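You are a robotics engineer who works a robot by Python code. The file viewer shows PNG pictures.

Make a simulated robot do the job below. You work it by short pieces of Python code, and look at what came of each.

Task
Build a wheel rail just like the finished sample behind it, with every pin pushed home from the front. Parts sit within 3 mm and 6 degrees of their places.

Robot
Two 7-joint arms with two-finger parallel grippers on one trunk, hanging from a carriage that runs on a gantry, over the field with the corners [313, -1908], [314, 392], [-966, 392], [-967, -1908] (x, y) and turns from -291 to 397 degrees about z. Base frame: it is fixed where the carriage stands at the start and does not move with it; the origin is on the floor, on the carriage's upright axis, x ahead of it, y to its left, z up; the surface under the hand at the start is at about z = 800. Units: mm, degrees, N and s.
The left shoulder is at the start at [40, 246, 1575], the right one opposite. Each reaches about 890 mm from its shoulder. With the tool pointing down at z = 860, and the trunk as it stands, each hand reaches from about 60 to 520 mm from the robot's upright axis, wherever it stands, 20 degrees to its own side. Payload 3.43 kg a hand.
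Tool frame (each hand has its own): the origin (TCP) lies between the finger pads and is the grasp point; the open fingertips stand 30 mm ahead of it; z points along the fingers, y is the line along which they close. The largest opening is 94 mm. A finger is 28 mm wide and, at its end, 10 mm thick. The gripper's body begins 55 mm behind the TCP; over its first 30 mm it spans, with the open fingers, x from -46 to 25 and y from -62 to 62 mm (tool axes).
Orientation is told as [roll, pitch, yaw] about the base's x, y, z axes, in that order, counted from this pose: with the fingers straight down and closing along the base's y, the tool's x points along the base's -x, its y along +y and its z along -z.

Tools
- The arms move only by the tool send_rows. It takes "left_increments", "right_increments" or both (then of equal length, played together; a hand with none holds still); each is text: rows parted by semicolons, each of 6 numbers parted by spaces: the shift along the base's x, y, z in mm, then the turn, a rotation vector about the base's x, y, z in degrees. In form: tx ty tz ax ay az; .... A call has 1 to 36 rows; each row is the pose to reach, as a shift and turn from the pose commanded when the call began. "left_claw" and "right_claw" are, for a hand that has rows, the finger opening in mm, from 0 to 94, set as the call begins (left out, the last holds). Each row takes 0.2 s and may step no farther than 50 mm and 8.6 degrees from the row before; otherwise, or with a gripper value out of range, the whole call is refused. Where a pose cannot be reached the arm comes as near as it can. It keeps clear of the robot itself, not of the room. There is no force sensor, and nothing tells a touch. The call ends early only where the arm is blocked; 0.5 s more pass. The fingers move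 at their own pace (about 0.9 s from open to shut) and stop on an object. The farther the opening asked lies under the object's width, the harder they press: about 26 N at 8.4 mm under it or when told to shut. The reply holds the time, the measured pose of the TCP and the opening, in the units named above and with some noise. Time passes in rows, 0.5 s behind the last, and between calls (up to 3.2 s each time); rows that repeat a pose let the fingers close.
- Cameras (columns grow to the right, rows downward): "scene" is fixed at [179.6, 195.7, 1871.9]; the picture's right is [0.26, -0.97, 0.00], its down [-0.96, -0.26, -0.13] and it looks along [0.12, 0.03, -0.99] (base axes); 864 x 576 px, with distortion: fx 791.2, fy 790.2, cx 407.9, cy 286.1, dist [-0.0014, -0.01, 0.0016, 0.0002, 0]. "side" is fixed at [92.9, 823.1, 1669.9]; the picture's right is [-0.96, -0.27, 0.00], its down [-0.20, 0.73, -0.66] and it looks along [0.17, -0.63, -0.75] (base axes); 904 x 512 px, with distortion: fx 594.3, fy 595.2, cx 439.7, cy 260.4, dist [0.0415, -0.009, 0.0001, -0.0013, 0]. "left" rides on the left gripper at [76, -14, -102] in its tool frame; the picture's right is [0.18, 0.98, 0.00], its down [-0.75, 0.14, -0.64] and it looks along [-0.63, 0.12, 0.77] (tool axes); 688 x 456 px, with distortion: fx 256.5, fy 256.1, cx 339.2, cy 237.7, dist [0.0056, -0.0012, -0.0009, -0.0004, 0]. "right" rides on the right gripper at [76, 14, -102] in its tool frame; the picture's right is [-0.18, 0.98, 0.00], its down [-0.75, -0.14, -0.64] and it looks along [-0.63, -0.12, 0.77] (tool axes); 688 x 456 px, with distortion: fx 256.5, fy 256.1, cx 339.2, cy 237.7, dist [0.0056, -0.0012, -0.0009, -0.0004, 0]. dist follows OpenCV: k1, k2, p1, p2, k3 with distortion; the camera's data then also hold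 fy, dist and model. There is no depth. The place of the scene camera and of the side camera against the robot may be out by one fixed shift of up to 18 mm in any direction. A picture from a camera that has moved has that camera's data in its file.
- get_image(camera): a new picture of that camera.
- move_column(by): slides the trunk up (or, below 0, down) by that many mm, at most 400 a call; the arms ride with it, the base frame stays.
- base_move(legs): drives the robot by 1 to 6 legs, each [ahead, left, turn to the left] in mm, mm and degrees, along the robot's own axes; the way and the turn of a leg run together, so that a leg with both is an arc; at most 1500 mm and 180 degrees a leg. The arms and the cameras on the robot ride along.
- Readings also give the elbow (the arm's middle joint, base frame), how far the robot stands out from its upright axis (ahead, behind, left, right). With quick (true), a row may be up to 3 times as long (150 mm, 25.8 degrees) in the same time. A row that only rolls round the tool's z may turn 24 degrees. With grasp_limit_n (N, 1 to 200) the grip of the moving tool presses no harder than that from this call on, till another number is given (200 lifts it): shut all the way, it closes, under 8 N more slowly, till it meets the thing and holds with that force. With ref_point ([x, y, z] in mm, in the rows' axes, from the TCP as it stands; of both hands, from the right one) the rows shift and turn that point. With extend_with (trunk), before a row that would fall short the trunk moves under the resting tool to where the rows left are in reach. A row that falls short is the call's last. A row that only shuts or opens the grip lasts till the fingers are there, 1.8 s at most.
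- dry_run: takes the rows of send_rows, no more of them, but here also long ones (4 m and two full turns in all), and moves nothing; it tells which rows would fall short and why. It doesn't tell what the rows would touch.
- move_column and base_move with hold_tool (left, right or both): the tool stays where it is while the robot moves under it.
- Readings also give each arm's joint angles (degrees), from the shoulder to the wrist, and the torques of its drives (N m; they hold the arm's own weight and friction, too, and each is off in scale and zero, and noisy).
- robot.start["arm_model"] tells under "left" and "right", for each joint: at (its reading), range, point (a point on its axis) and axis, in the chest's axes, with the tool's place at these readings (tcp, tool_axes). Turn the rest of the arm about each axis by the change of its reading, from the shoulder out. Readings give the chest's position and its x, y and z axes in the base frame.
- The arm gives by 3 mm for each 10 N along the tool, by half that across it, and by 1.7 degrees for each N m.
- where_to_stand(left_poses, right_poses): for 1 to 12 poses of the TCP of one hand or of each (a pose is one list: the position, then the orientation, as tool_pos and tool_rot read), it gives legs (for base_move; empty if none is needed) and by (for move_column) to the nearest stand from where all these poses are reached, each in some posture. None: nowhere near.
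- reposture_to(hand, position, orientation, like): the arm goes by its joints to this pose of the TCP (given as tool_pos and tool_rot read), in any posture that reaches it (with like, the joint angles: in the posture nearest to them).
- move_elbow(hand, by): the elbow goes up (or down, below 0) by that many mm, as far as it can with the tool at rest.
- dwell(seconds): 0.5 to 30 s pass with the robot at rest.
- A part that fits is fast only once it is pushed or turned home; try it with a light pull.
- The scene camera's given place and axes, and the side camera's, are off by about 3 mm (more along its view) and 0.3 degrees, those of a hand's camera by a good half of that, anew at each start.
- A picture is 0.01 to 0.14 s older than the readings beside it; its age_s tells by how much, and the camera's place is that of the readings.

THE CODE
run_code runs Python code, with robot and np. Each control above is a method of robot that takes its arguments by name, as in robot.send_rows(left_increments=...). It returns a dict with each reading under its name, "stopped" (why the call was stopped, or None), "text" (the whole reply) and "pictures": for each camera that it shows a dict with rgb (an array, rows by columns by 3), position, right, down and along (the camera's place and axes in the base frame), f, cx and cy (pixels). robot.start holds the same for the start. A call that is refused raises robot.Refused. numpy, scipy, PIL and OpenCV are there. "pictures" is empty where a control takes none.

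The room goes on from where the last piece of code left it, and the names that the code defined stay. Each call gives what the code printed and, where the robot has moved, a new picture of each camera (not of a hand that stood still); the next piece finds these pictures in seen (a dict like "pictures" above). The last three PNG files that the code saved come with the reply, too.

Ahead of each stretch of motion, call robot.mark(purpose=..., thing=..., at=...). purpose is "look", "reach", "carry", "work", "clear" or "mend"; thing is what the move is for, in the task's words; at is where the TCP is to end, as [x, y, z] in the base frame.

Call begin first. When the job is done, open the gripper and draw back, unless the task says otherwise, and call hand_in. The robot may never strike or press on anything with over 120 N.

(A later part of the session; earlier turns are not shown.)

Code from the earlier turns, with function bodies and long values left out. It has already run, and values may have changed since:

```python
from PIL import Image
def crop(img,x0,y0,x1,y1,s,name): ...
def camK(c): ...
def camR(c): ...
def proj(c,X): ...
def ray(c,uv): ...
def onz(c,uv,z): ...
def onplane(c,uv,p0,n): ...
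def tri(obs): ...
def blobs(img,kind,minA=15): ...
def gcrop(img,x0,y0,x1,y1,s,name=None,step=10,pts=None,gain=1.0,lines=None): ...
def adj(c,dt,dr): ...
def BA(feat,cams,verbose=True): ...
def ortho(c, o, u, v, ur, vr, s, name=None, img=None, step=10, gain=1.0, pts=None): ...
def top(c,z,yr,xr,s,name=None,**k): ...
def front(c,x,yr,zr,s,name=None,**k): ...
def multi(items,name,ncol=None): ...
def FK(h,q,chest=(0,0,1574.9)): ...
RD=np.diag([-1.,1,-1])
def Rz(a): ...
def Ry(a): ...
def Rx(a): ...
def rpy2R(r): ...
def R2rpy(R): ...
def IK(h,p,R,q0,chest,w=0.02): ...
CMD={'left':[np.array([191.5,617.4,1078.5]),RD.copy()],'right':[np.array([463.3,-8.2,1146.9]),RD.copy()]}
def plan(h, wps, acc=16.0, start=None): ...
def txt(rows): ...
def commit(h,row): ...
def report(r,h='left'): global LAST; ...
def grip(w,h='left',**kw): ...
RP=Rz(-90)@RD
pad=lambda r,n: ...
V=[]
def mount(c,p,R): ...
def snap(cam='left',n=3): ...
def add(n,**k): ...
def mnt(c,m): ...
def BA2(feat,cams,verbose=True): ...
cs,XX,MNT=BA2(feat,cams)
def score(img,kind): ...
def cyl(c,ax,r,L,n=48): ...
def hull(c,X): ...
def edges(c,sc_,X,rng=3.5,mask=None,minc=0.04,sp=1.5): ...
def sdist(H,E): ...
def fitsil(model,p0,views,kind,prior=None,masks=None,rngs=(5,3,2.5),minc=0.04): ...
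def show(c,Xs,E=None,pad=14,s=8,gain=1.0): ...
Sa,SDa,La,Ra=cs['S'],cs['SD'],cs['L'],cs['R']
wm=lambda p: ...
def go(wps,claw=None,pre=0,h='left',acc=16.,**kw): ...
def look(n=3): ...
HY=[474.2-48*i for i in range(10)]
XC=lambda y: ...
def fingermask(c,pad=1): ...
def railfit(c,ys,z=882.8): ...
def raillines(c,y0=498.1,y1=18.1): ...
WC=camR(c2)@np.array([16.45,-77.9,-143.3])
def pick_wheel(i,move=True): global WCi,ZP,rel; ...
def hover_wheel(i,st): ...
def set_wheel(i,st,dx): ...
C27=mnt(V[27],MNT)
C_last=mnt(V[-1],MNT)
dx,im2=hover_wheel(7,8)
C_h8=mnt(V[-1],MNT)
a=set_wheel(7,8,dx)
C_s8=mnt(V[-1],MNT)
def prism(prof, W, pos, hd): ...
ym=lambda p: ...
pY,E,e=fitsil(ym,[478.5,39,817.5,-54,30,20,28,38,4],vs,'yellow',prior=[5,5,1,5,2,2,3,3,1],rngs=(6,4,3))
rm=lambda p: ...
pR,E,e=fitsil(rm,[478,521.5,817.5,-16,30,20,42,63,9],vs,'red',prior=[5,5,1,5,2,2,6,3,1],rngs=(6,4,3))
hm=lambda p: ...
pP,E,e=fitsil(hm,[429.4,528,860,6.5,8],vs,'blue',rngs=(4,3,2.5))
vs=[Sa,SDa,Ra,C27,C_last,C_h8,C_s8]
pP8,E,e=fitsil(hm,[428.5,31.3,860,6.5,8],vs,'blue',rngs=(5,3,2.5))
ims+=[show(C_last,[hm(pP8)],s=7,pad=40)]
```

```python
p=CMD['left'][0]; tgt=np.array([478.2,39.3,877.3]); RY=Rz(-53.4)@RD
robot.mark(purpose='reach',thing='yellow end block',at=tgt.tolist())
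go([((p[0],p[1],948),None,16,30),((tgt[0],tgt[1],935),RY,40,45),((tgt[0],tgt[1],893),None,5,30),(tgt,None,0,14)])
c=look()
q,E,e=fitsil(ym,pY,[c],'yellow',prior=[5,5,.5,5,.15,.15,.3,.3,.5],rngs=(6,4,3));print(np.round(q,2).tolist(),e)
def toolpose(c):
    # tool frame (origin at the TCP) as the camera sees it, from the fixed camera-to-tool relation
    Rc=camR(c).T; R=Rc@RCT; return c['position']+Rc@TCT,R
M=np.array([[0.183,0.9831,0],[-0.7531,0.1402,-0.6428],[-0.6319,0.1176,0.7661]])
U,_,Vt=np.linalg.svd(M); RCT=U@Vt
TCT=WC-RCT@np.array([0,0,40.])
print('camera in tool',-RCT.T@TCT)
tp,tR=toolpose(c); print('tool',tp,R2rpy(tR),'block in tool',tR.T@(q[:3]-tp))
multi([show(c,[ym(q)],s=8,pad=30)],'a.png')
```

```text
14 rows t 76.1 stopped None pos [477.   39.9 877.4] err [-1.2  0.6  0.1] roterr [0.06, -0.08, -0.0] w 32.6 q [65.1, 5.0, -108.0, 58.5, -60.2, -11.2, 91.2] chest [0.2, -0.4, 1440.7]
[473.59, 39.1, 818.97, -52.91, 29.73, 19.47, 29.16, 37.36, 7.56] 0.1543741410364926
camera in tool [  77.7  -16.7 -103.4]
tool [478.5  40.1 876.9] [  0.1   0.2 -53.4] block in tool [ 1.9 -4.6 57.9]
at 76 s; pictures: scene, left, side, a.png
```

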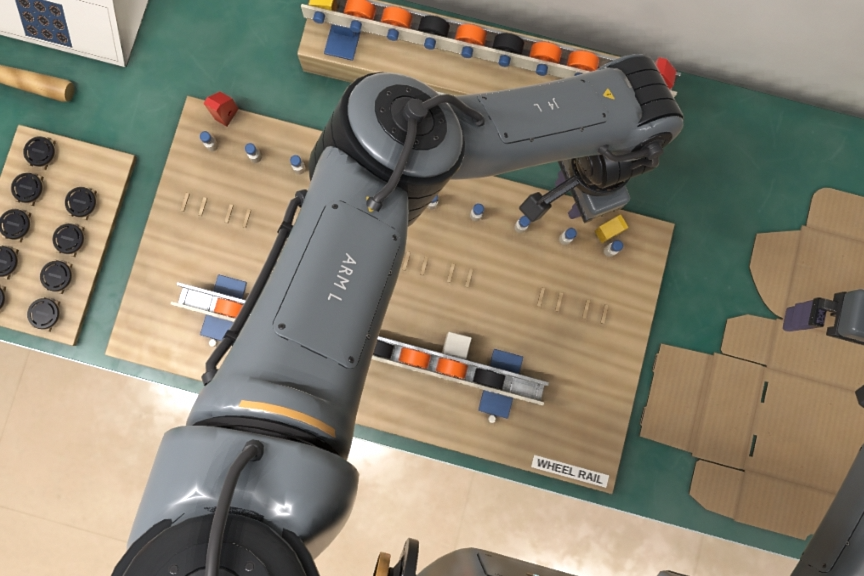

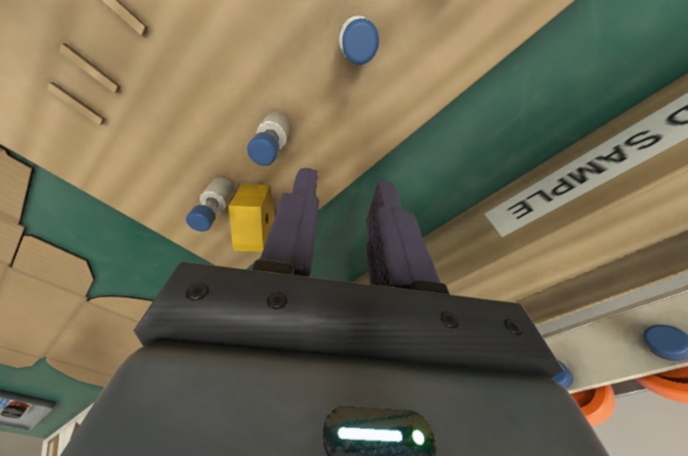

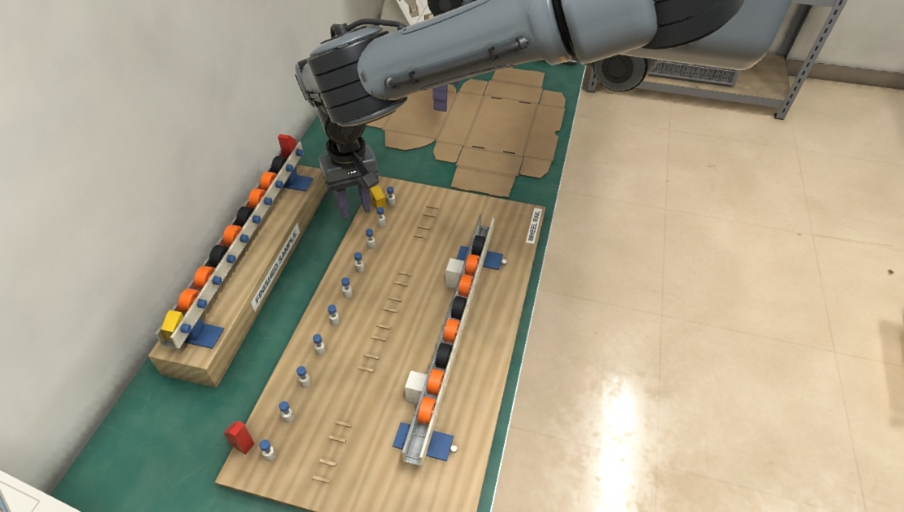

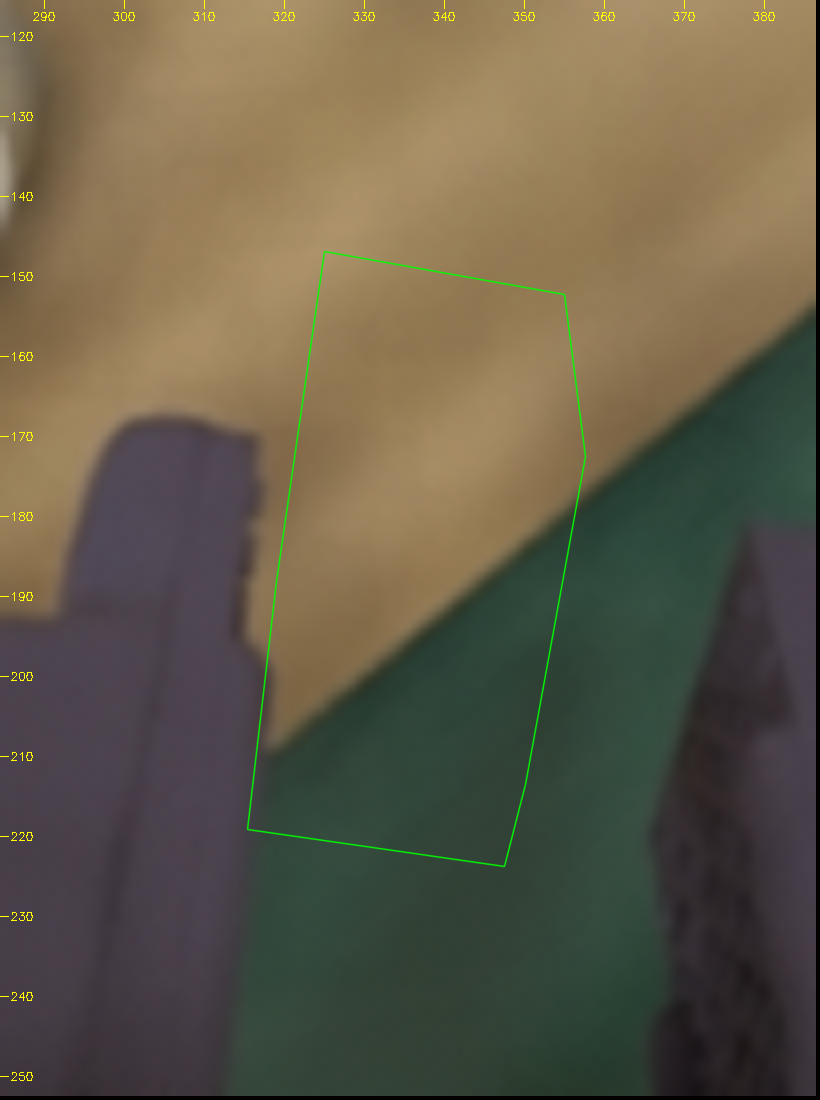

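```python
def fixed(name):
    c=snap(name); a=dict(Sa if name=='scene' else SDa); a['rgb']=c['rgb']; return a
S2,SD2=fixed('scene'),fixed('side')
print(LAST['text'])
multi([gcrop(S2['rgb'],555,195,645,270,8),gcrop(SD2['rgb'],355,170,415,235,9),gcrop(c['rgb'],175,165,295,265,6,gain=1.3)],'a.png',2)
print(tri([(S2,(612,229)),(SD2,(378,196)),(c,(250,218))]))
```

```text
time: 76.1
left_tool_pos: [477.0, 39.9, 877.4]
left_tool_rot: [0.1, 0.0, -53.4]
left_width: 32.6
left_joint angles: [65.1, 5.0, -108.0, 58.5, -60.2, -11.2, 91.2]
left_joint torques: [22.42, -2.56, 7.09, 1.18, -0.07, -0.05, -0.02]
left_elbow: [341.8, 243.9, 1288.1]
right_tool_pos: [380.0, -288.7, 945.8]
right_tool_rot: [0.0, 0.0, -0.1]
right_width: 94.0
right_joint angles: [-6.7, -6.2, 15.4, 108.2, -22.5, -101.0, 6.1]
right_joint torques: [7.9, 0.02, -0.75, 8.55, 0.19, 0.03, 0.12]
right_elbow: [32.6, -218.0, 1102.3]
left joints allow a turn about the tool's z of: [290.0, -220.0]
trunk travel left (down, up): [-593.0, 188.0]
robot x, y, heading: [3.0, 2.1, -0.0]
stands out: [551.0, 94.0, 327.0, 351.0]
chest position: [0.2, -0.4, 1440.7]
chest axes: [[1.0, 0.0, 0.0], [0.0, 1.0, 0.0], [0.0, 0.0, 1.0]]
(array([452.7, -23.1, 837. ]), array([0.3, 0.9, 1.1]))
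at 76 s; pictures: a.png
```

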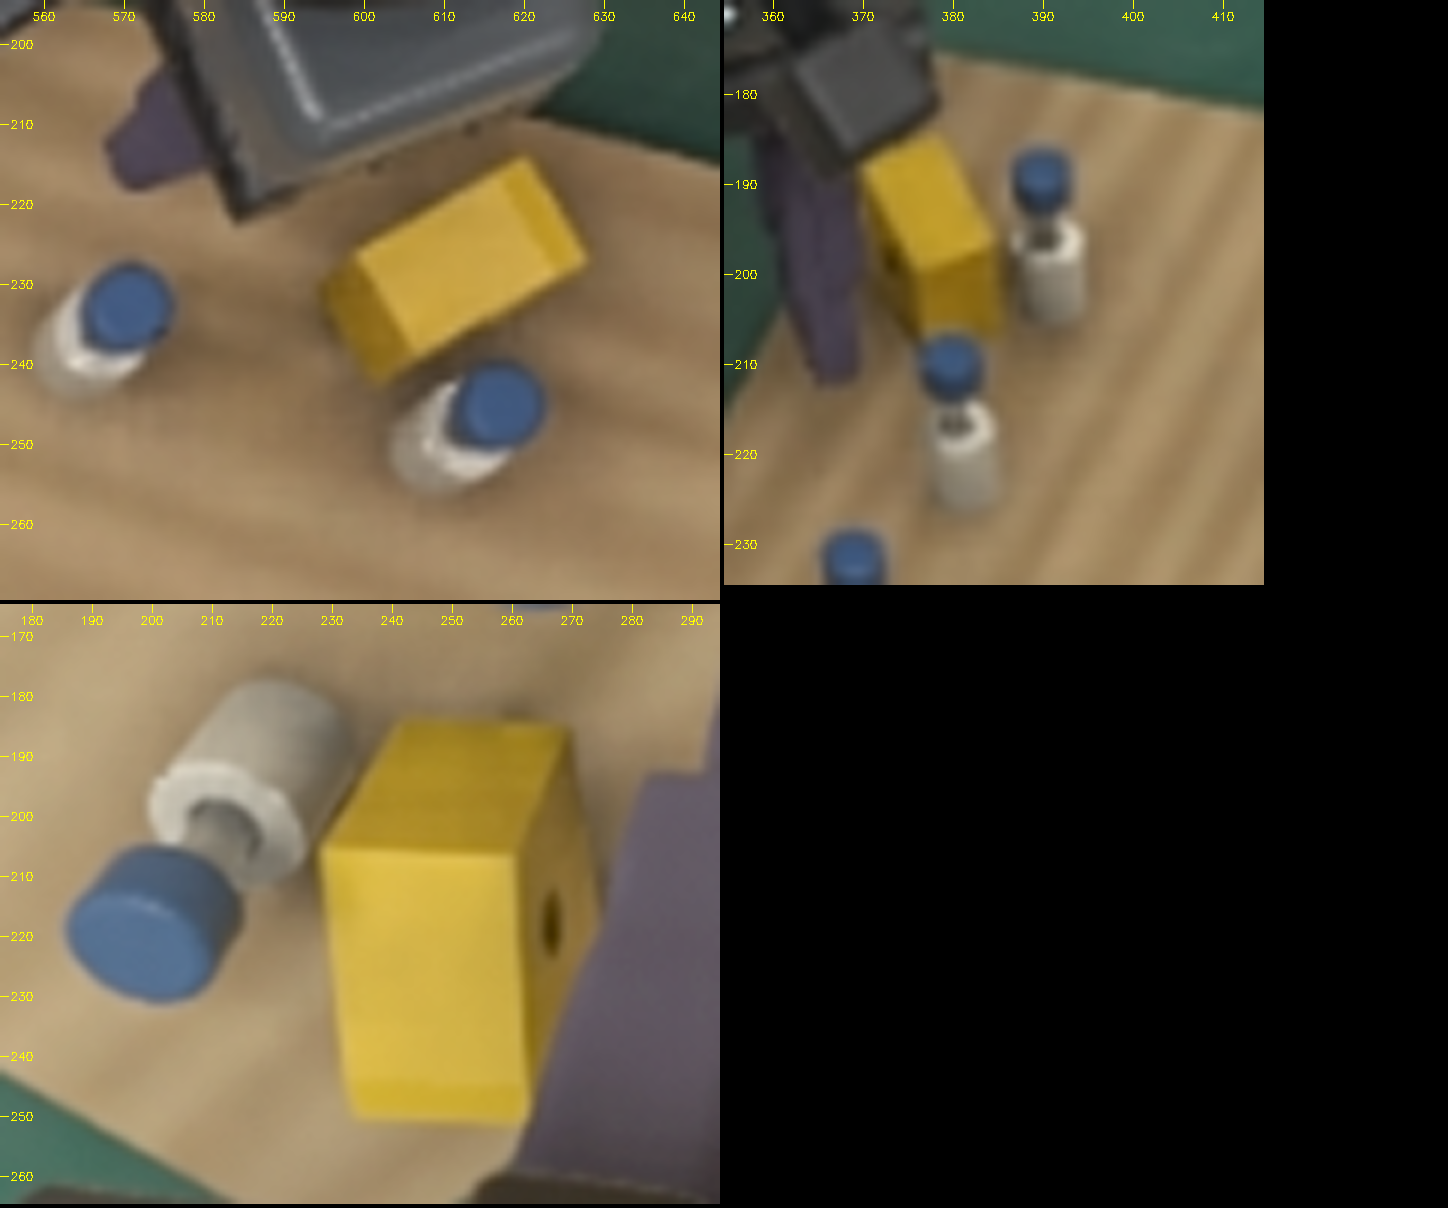

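```python
y0=pY.copy(); y0[:2]=[453,-23]; y0[3]=-46; y0[2]=818.3
pY2,E,e=fitsil(ym,y0,[S2,c],'yellow',prior=[5,5,.7,8,.15,.15,.3,.3,.5],rngs=(6,4,3));print(np.round(pY2,2).tolist(),e)
p9,E,e=fitsil(hm,[428.3,-30.5,860,6.67,8.5],[S2,SD2,c],'blue',prior=[5,5,2,.1,.1],rngs=(4,3,2.5));print('pin9',p9)
loc=Rz(-pY2[3])@(np.r_[p9[:2],0]-np.r_[pY2[:2],0]); print('pin in block frame',loc)
multi([show(S2,[ym(pY2),hm(p9)],s=8),show(c,[ym(pY2),hm(p9)],s=6)],'a.png')
assert e<0.5 and loc[0]<-9
UC=max(13.,loc[0]+6.7+4+14)
tgt=np.r_[pY2[:2],0]+Rz(pY2[3])@[UC,0,0]; RY=Rz(pY2[3])@RD; print(UC,tgt)
p=CMD['left'][0]
robot.mark(purpose='mend',thing='yellow end block',at=[tgt[0],tgt[1],877.3])
go([((p[0],p[1],912),None,12,22),((tgt[0],tgt[1],912),RY,10,30),((tgt[0],tgt[1],898),None,0,14)])
c=look()
q,E,e=fitsil(ym,pY2,[c],'yellow',prior=[5,5,.5,5,.15,.15,.3,.3,.5],rngs=(6,4,3),masks=[fingermask(c)]);print(np.round(q,2).tolist(),e)
qp,E,e=fitsil(hm,p9,[c],'blue',prior=[5,5,.5,.1,.1],rngs=(4,3,2.5),masks=[fingermask(c)])
tp,tR=toolpose(c); print('tool',tp,R2rpy(tR),'block in tool',tR.T@(q[:3]-tp),'pin in tool',tR.T@(qp[:3]-tp))
multi([show(c,[ym(q),hm(qp)],s=8,pad=30)],'b.png')
```

```text
[453.23, -21.84, 815.46, -46.18, 29.77, 19.46, 29.15, 37.41, 7.48] 0.1945685070393418
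pin9 [428.3 -30.7 857.5   6.7   8.5]
pin in block frame [-10.9 -24.1   0. ]
13.817550570967128 [462.8 -31.8   0. ]
7 rows t 78.0 stopped None pos [463.1 -31.2 897.8] err [ 0.3  0.6 -0.2] roterr [0.14, -0.14, -0.02] w 32.6 q [65.0, -3.8, -105.4, 54.3, -64.5, -12.7, 102.5] chest [1.3, -1.1, 1439.2]
[453.83, -21.96, 815.5, -46.26, 29.76, 19.67, 29.16, 38.57, 7.51] 0.1410910246576481
tool [463.5 -31.9 898.7] [  0.1  -0.1 -46.2] block in tool [14.  -0.3 83.1] pin in tool [ 24.5 -25.   41. ]
at 78 s; pictures: scene, left, side, a.png, b.png
```

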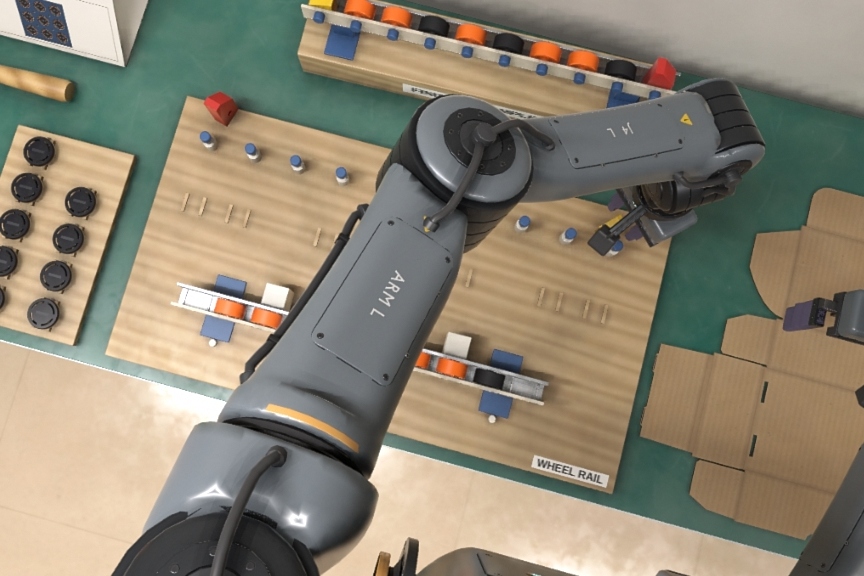

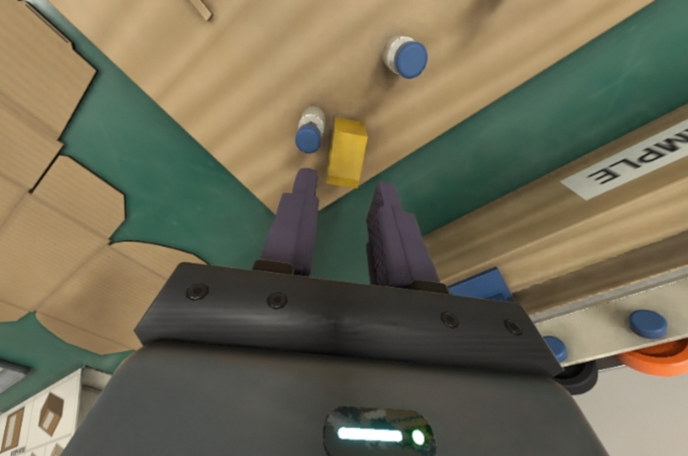

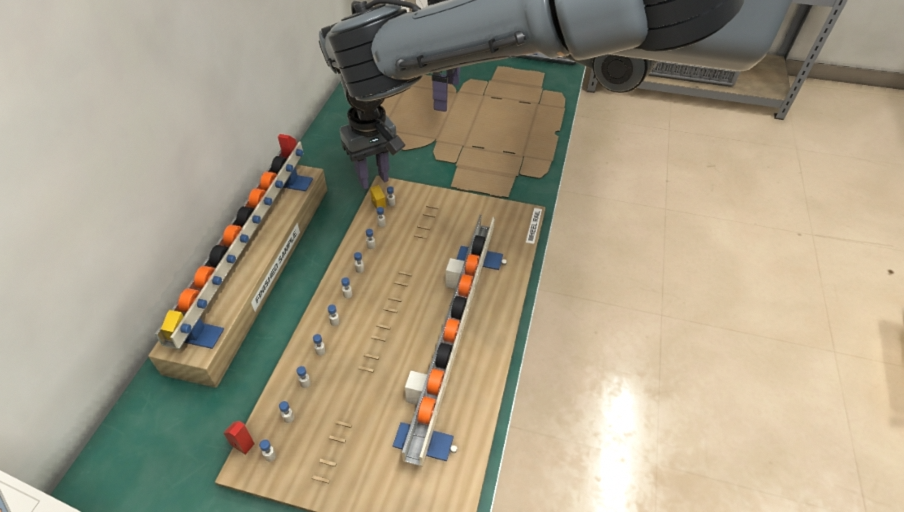

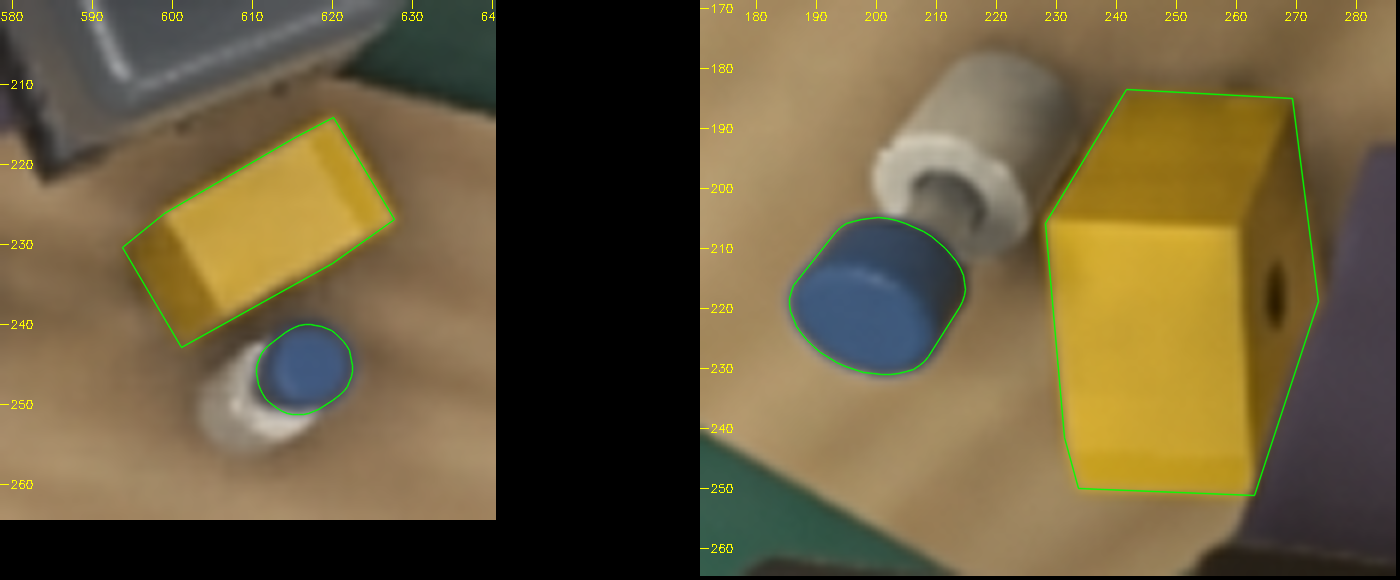

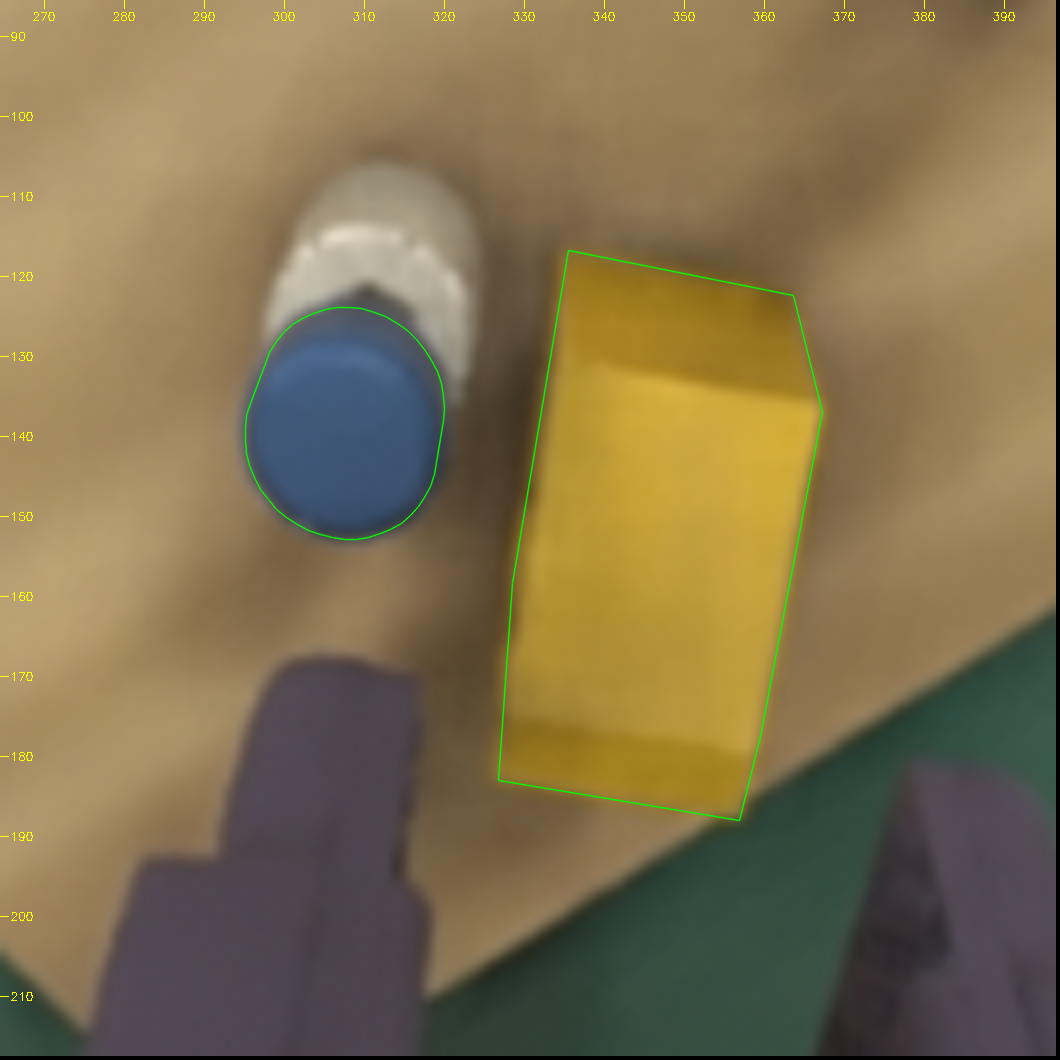

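```python
p=CMD['left'][0]
go([((p[0]-0.2,p[1]-0.2,876.2),None,0,9)])
c=look(); CY0=c
def inhand(model,q0,c,kind,prior):
    q,E,e=fitsil(model,q0,[c],kind,prior=prior,rngs=(5,3,2.5),masks=[fingermask(c)])
    tp,tR=toolpose(c); print('fit',np.round(q,2).tolist(),round(e,2),'tool',tp,R2rpy(tR),'in tool',tR.T@(q[:3]-tp)); return q,tR.T@(q[:3]-tp)
qY,YT=inhand(ym,q,c,'yellow',[5,5,3,5,.05,.05,.1,.1,.2])
im=show(c,[ym(qY)],s=7,pad=30)
assert abs(YT[1])<2 and abs(YT[0]-14)<2.5
grip(0,grasp_limit_n=24)
c=look(); CY1=c
multi([im,gcrop(c['rgb'],290,105,400,240,7)],'a.png')
```

```text
3 rows t 79.0 stopped None pos [460.1 -32.5 876.5] err [-2.5 -0.5  0.3] roterr [0.07, -0.07, -0.02] w 32.6 q [62.9, -5.4, -106.6, 50.1, -62.2, -12.3, 100.2] chest [1.3, -1.0, 1439.2]
fit [453.93, -21.16, 815.7, -45.69, 29.77, 19.65, 29.16, 38.57, 7.51] 0.17 tool [461.9 -31.4 878.2] [  0.2   0.  -46.1] in tool [12.9  1.1 62.5]
t 79.7 stopped None pos [460.3 -32.3 876.6] err [-2.3 -0.3  0.4] roterr [0.07, -0.07, -0.02] w 19.2 q [62.9, -5.3, -106.6, 50.1, -62.2, -12.3, 100.2] chest [1.3, -1.0, 1439.2]
at 80 s; pictures: scene, left, side, a.png
```

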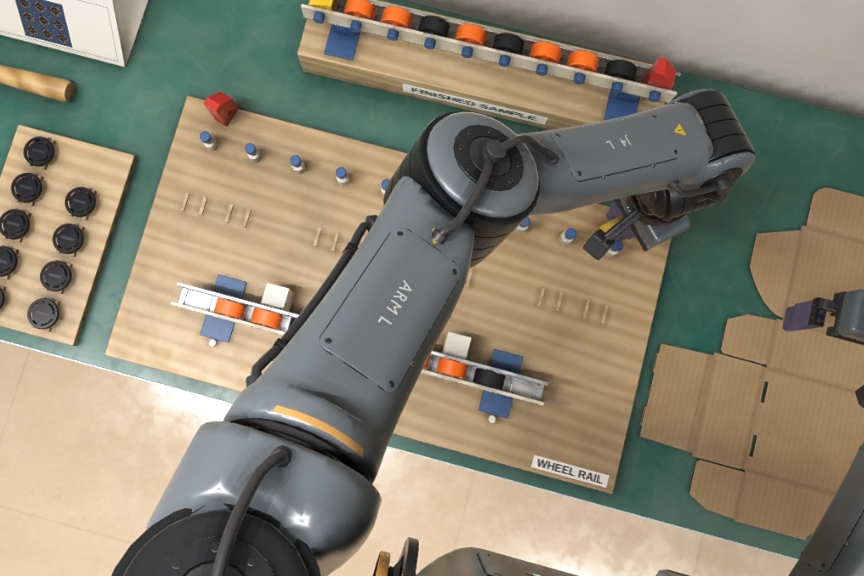

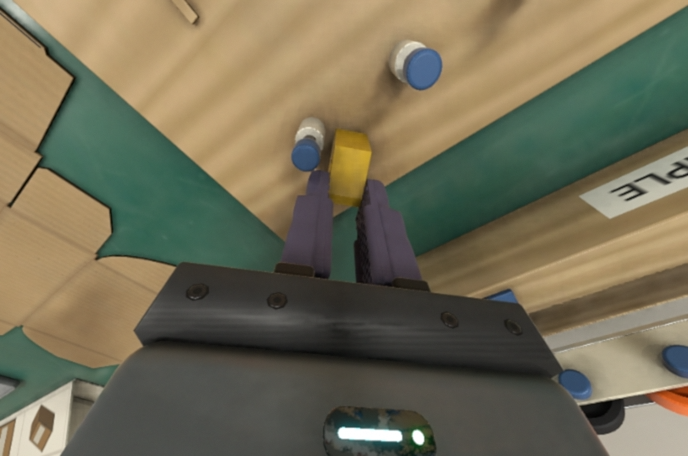

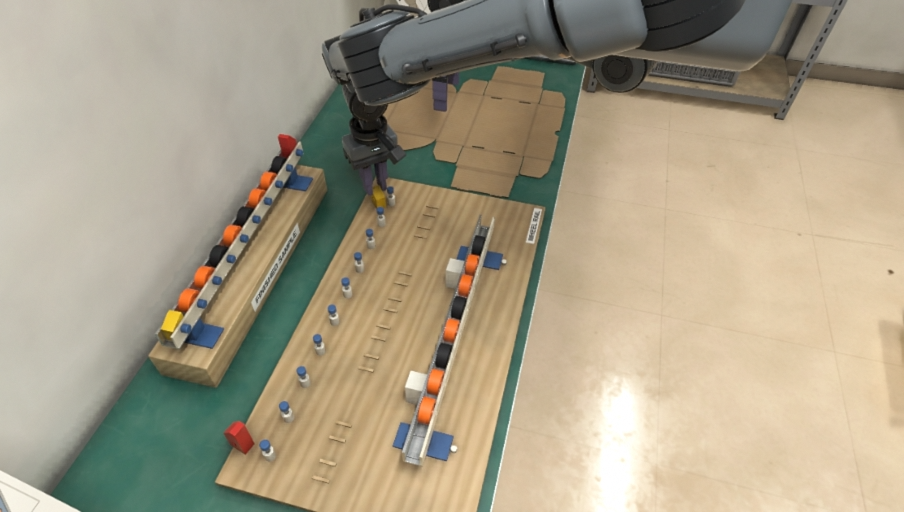

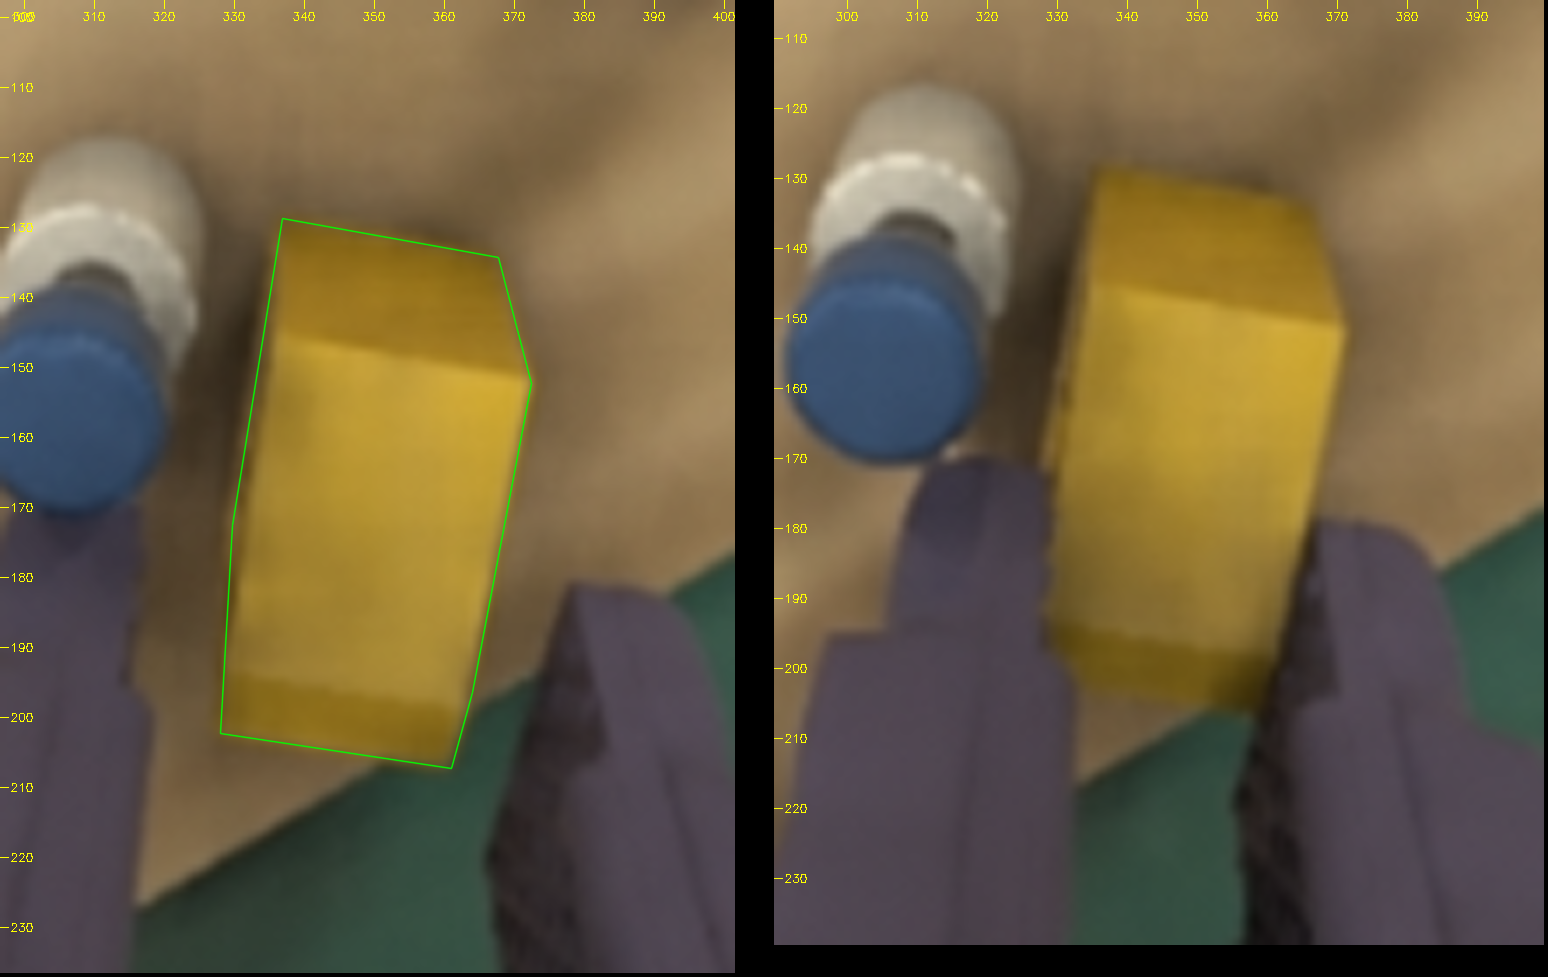

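```python
p=CMD['left'][0]; x,y=219.0,HY[0]-YT[0]-0.3
robot.mark(purpose='carry',thing='yellow end block',at=[x,y,917.5])
go([((p[0],p[1],972),None,40,35),((x,y,972),RP,18,42),((x,y,948.5),None,0,14)])
c=look(); tp,tR=toolpose(c)
q0=qY.copy(); q0[:3]=tp+tR@[YT[0],0,YT[2]]; q0[3]=-90
qY2,YT2=inhand(ym,q0,c,'yellow',[1,1,.5,1,.05,.05,.1,.1,.2])
print(railfit(c,np.arange(486,496,1.)))
gcrop(c['rgb'],300,70,410,220,9,'a.png',lines=raillines(c)+[np.vstack([hull(c,ym(qY2))]*2)]);
gcrop(c['rgb'],300,70,410,220,9,'b.png');
```

```text
20 rows t 84.2 stopped None pos [219.1 461.9 948.1] err [ 0.1  0.9 -0.4] roterr [0.2, 0.2, 0.2] w 19.1 q [64.6, 90.4, -115.1, 116.9, -43.0, -20.4, 17.8] chest [-1.5, 0.9, 1441.9]
fit [218.72, 474.45, 887.77, -89.94, 29.77, 20.03, 29.16, 38.58, 7.52] 0.1 tool [218.9 461.1 950.1] [ -0.2   0.2 -89.7] in tool [13.1  0.1 62.4]
[(np.float64(-16.1), 84), (np.float64(-12.2), -121)]
at 84 s; pictures: scene, left, side, a.png, b.png
```

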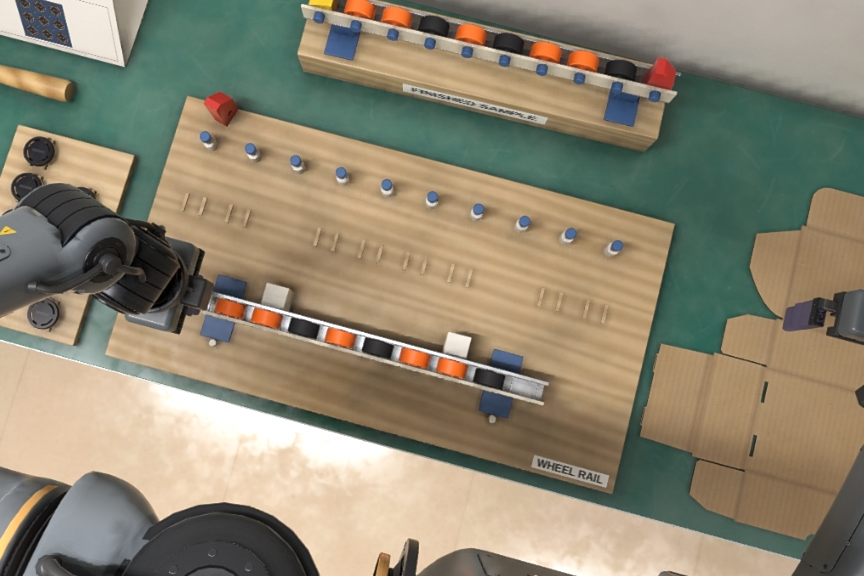

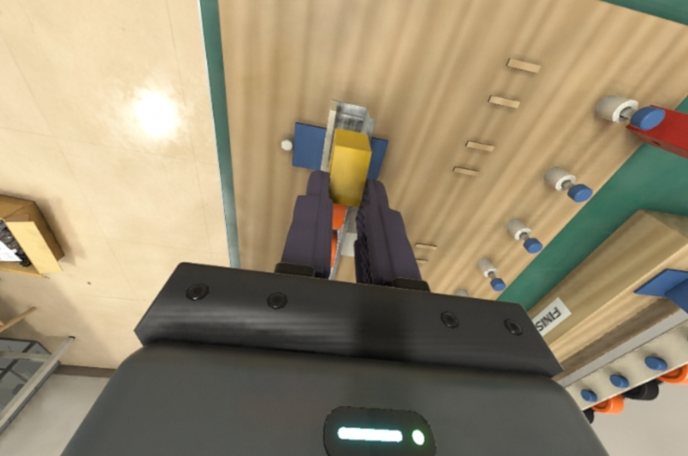

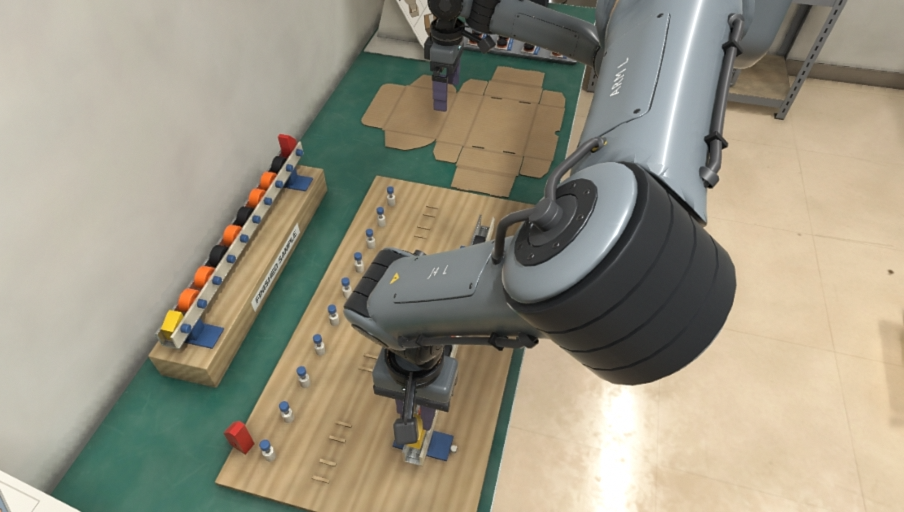

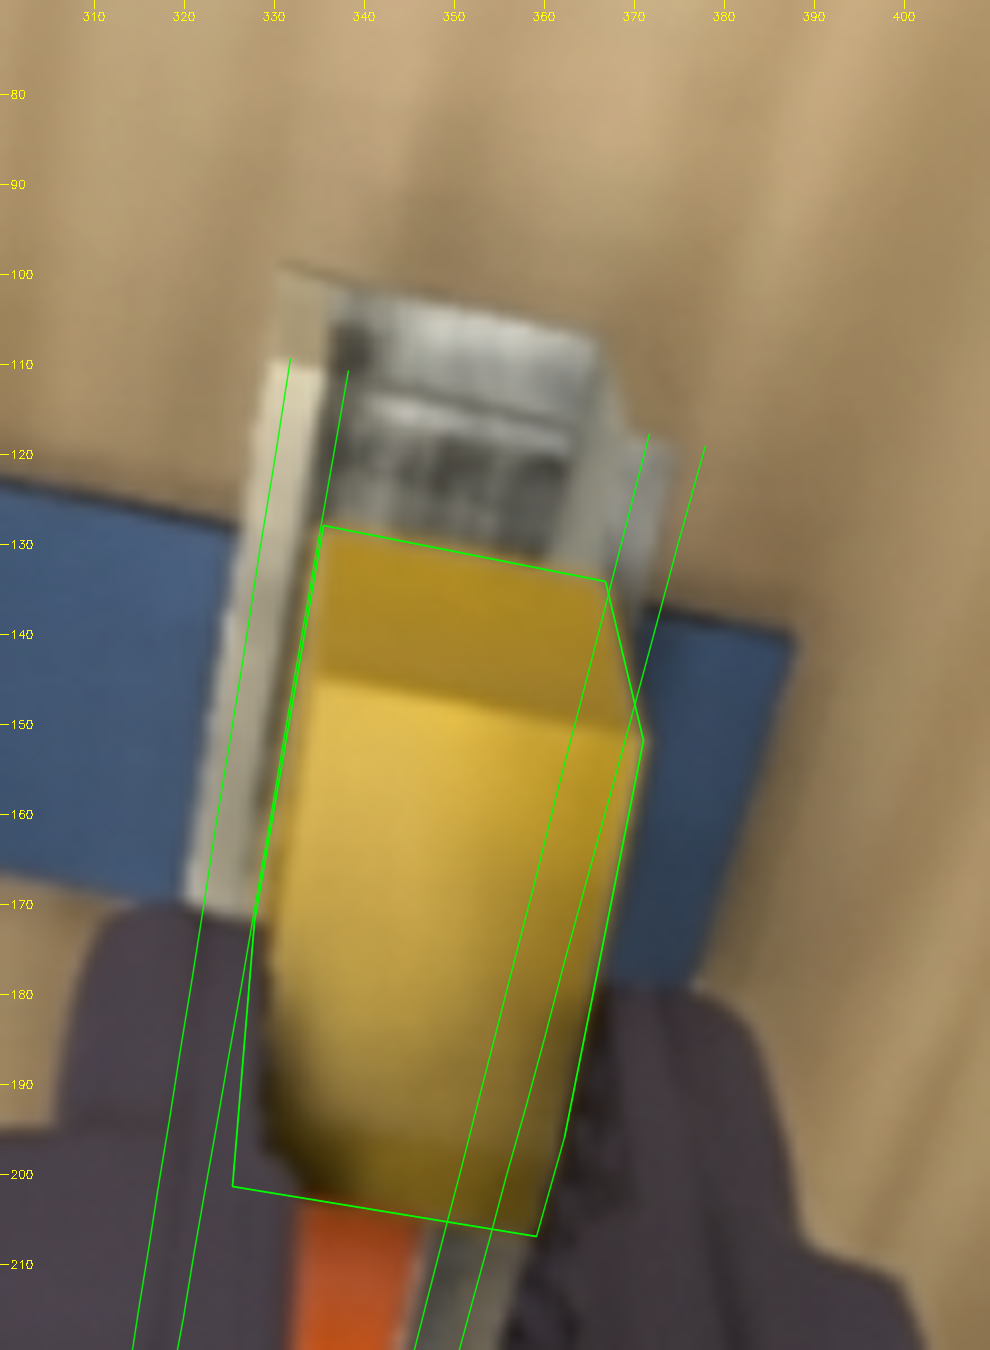

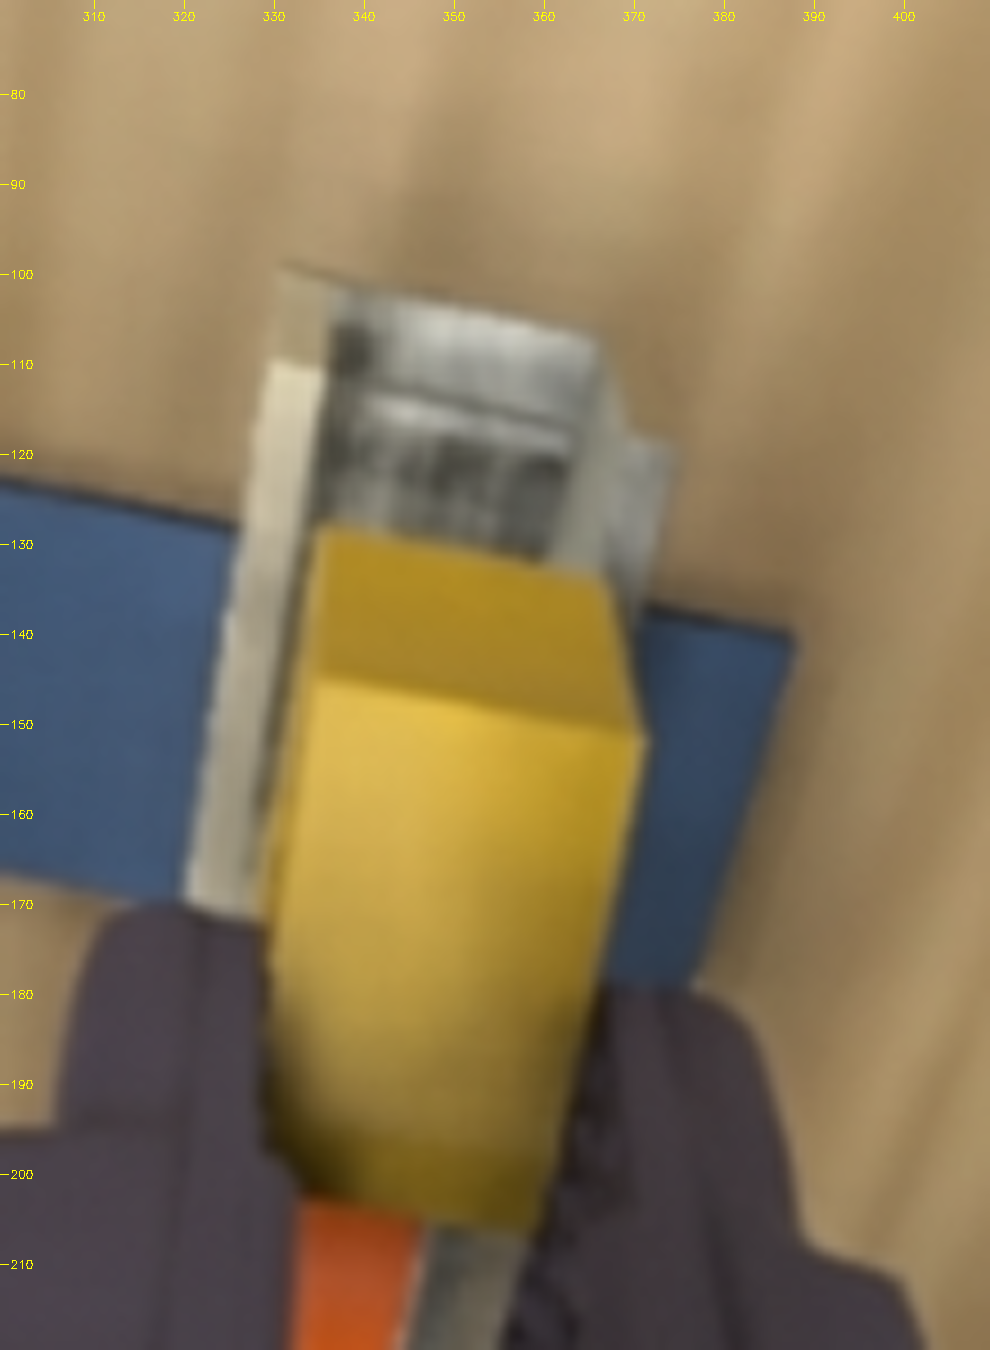

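```python
print('rail end',onz(c,(329.5,109.7),882.8),onz(c,(374.5,119),882.8),'rib',onz(c,(352,115.5),857))
p=CMD['left'][0]
go([((p[0]-1.0,p[1]-0.5,947.3),None,1,4),((p[0]-1.0,p[1]-0.5,939),None,0,5)])
c=look(); tp,tR=toolpose(c)
q0=qY2.copy(); q0[:3]=tp+tR@YT2
qY3,YT3=inhand(ym,q0,c,'yellow',[1,1,.5,1,.05,.05,.1,.1,.2])
print(railfit(c,np.arange(486,496,1.)))
gcrop(c['rgb'],300,85,410,220,8,'b.png');
```

```text
rail end [203.5 497.7 882.8] [232.  497.7 882.8] rib [220.1 490.8 857. ]
3 rows t 85.1 stopped None pos [217.6 460.7 939.5] err [-0.4  0.2  0.5] roterr [0.2, 0.2, 0.2] w 19.1 q [63.5, 88.9, -115.8, 115.6, -41.1, -20.6, 17.7] chest [-1.5, 0.9, 1441.9]
fit [217.99, 473.49, 879.02, -89.83, 29.77, 20.04, 29.16, 38.58, 7.52] 0.14 tool [218.2 460.  941. ] [ -0.2   0.2 -89.8] in tool [13.2  0.1 62.1]
[(np.float64(-16.2), 89), (np.float64(-12.2), -106)]
at 85 s; pictures: scene, left, side, b.png
```

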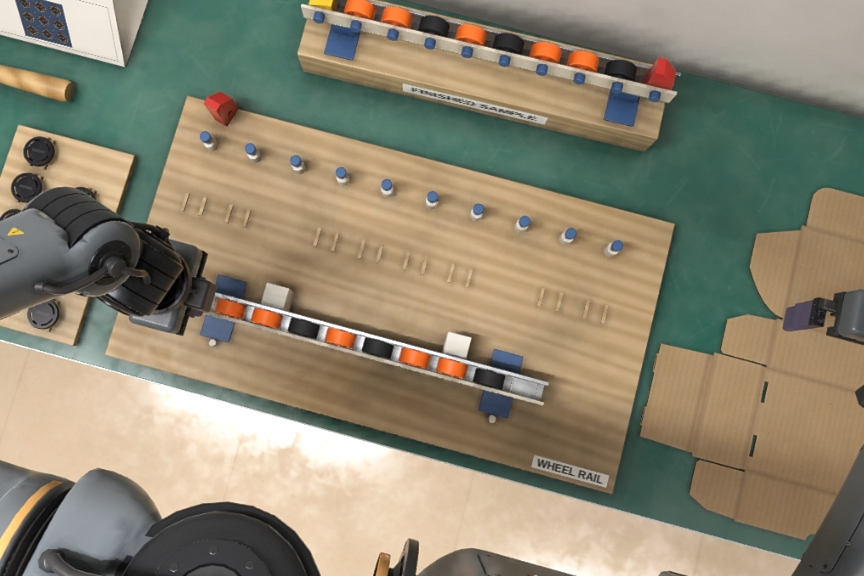

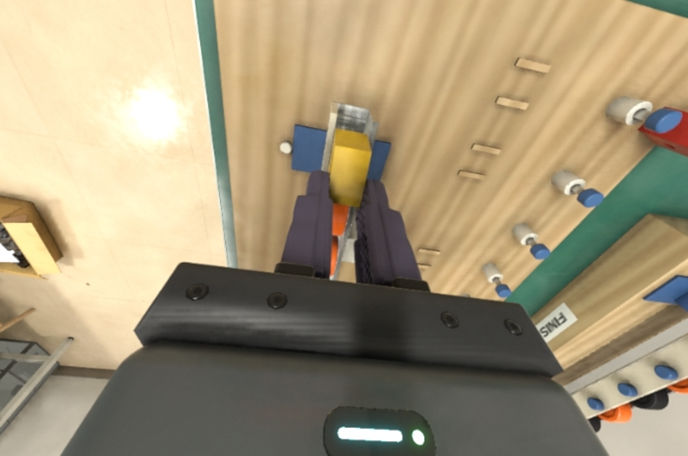

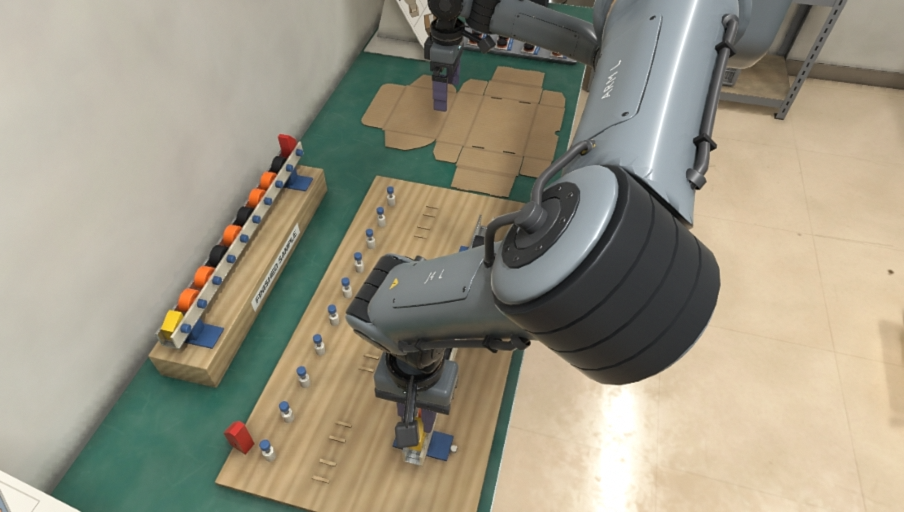

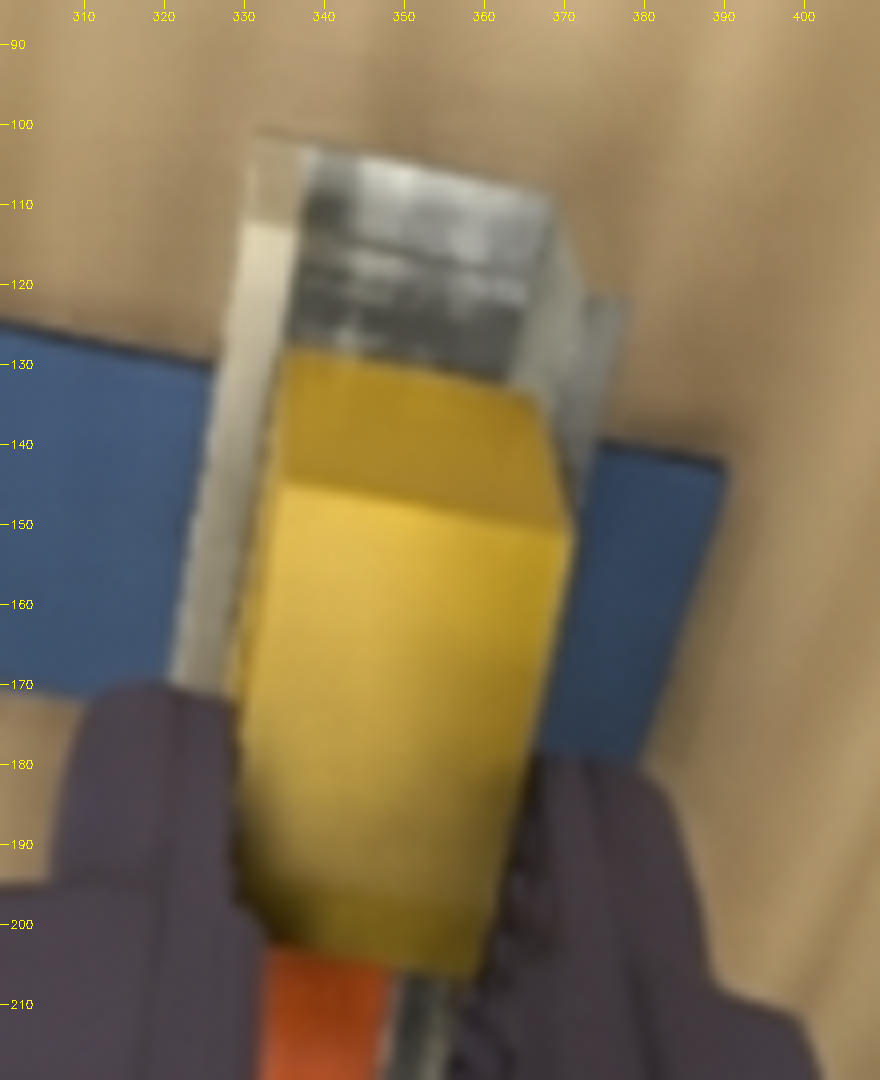

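```python
print('rail end',onz(c,(330,111.8),882.8),onz(c,(378.3,122),882.8),'rib',onz(c,(352,117.5),857))
p=CMD['left'][0]
go([((p[0]-0.1,p[1]+0.2,914.6),None,0,7)])
c=look(); tp,tR=toolpose(c); CY4=c
q0=qY3.copy(); q0[:3]=tp+tR@YT3
qY4,YT4=inhand(ym,q0,c,'yellow',[1,1,.5,1,.05,.05,.1,.1,.2])
print(railfit(c,np.arange(486,496,1.)))
gcrop(c['rgb'],300,85,410,220,8,'b.png');
```

```text
rail end [203.2 497.7 882.8] [232.4 497.5 882.8] rib [218.8 490.6 857. ]
4 rows t 86.2 stopped None pos [218.1 459.1 915.1] err [ 0.2 -1.6  0.5] roterr [0.2, 0.2, 0.2] w 19.1 q [60.8, 85.4, -117.1, 112.0, -36.6, -20.5, 17.2] chest [-1.5, 1.1, 1442.0]
fit [219.68, 473.16, 853.02, -89.79, 29.77, 19.55, 29.16, 38.58, 7.52] 0.19 tool [219.6 459.8 915.5] [ -0.2   0.2 -89.8] in tool [13.2  0.3 62.5]
[(np.float64(-15.3), 131), (np.float64(-11.0), -94)]
at 86 s; pictures: scene, left, side, b.png
```

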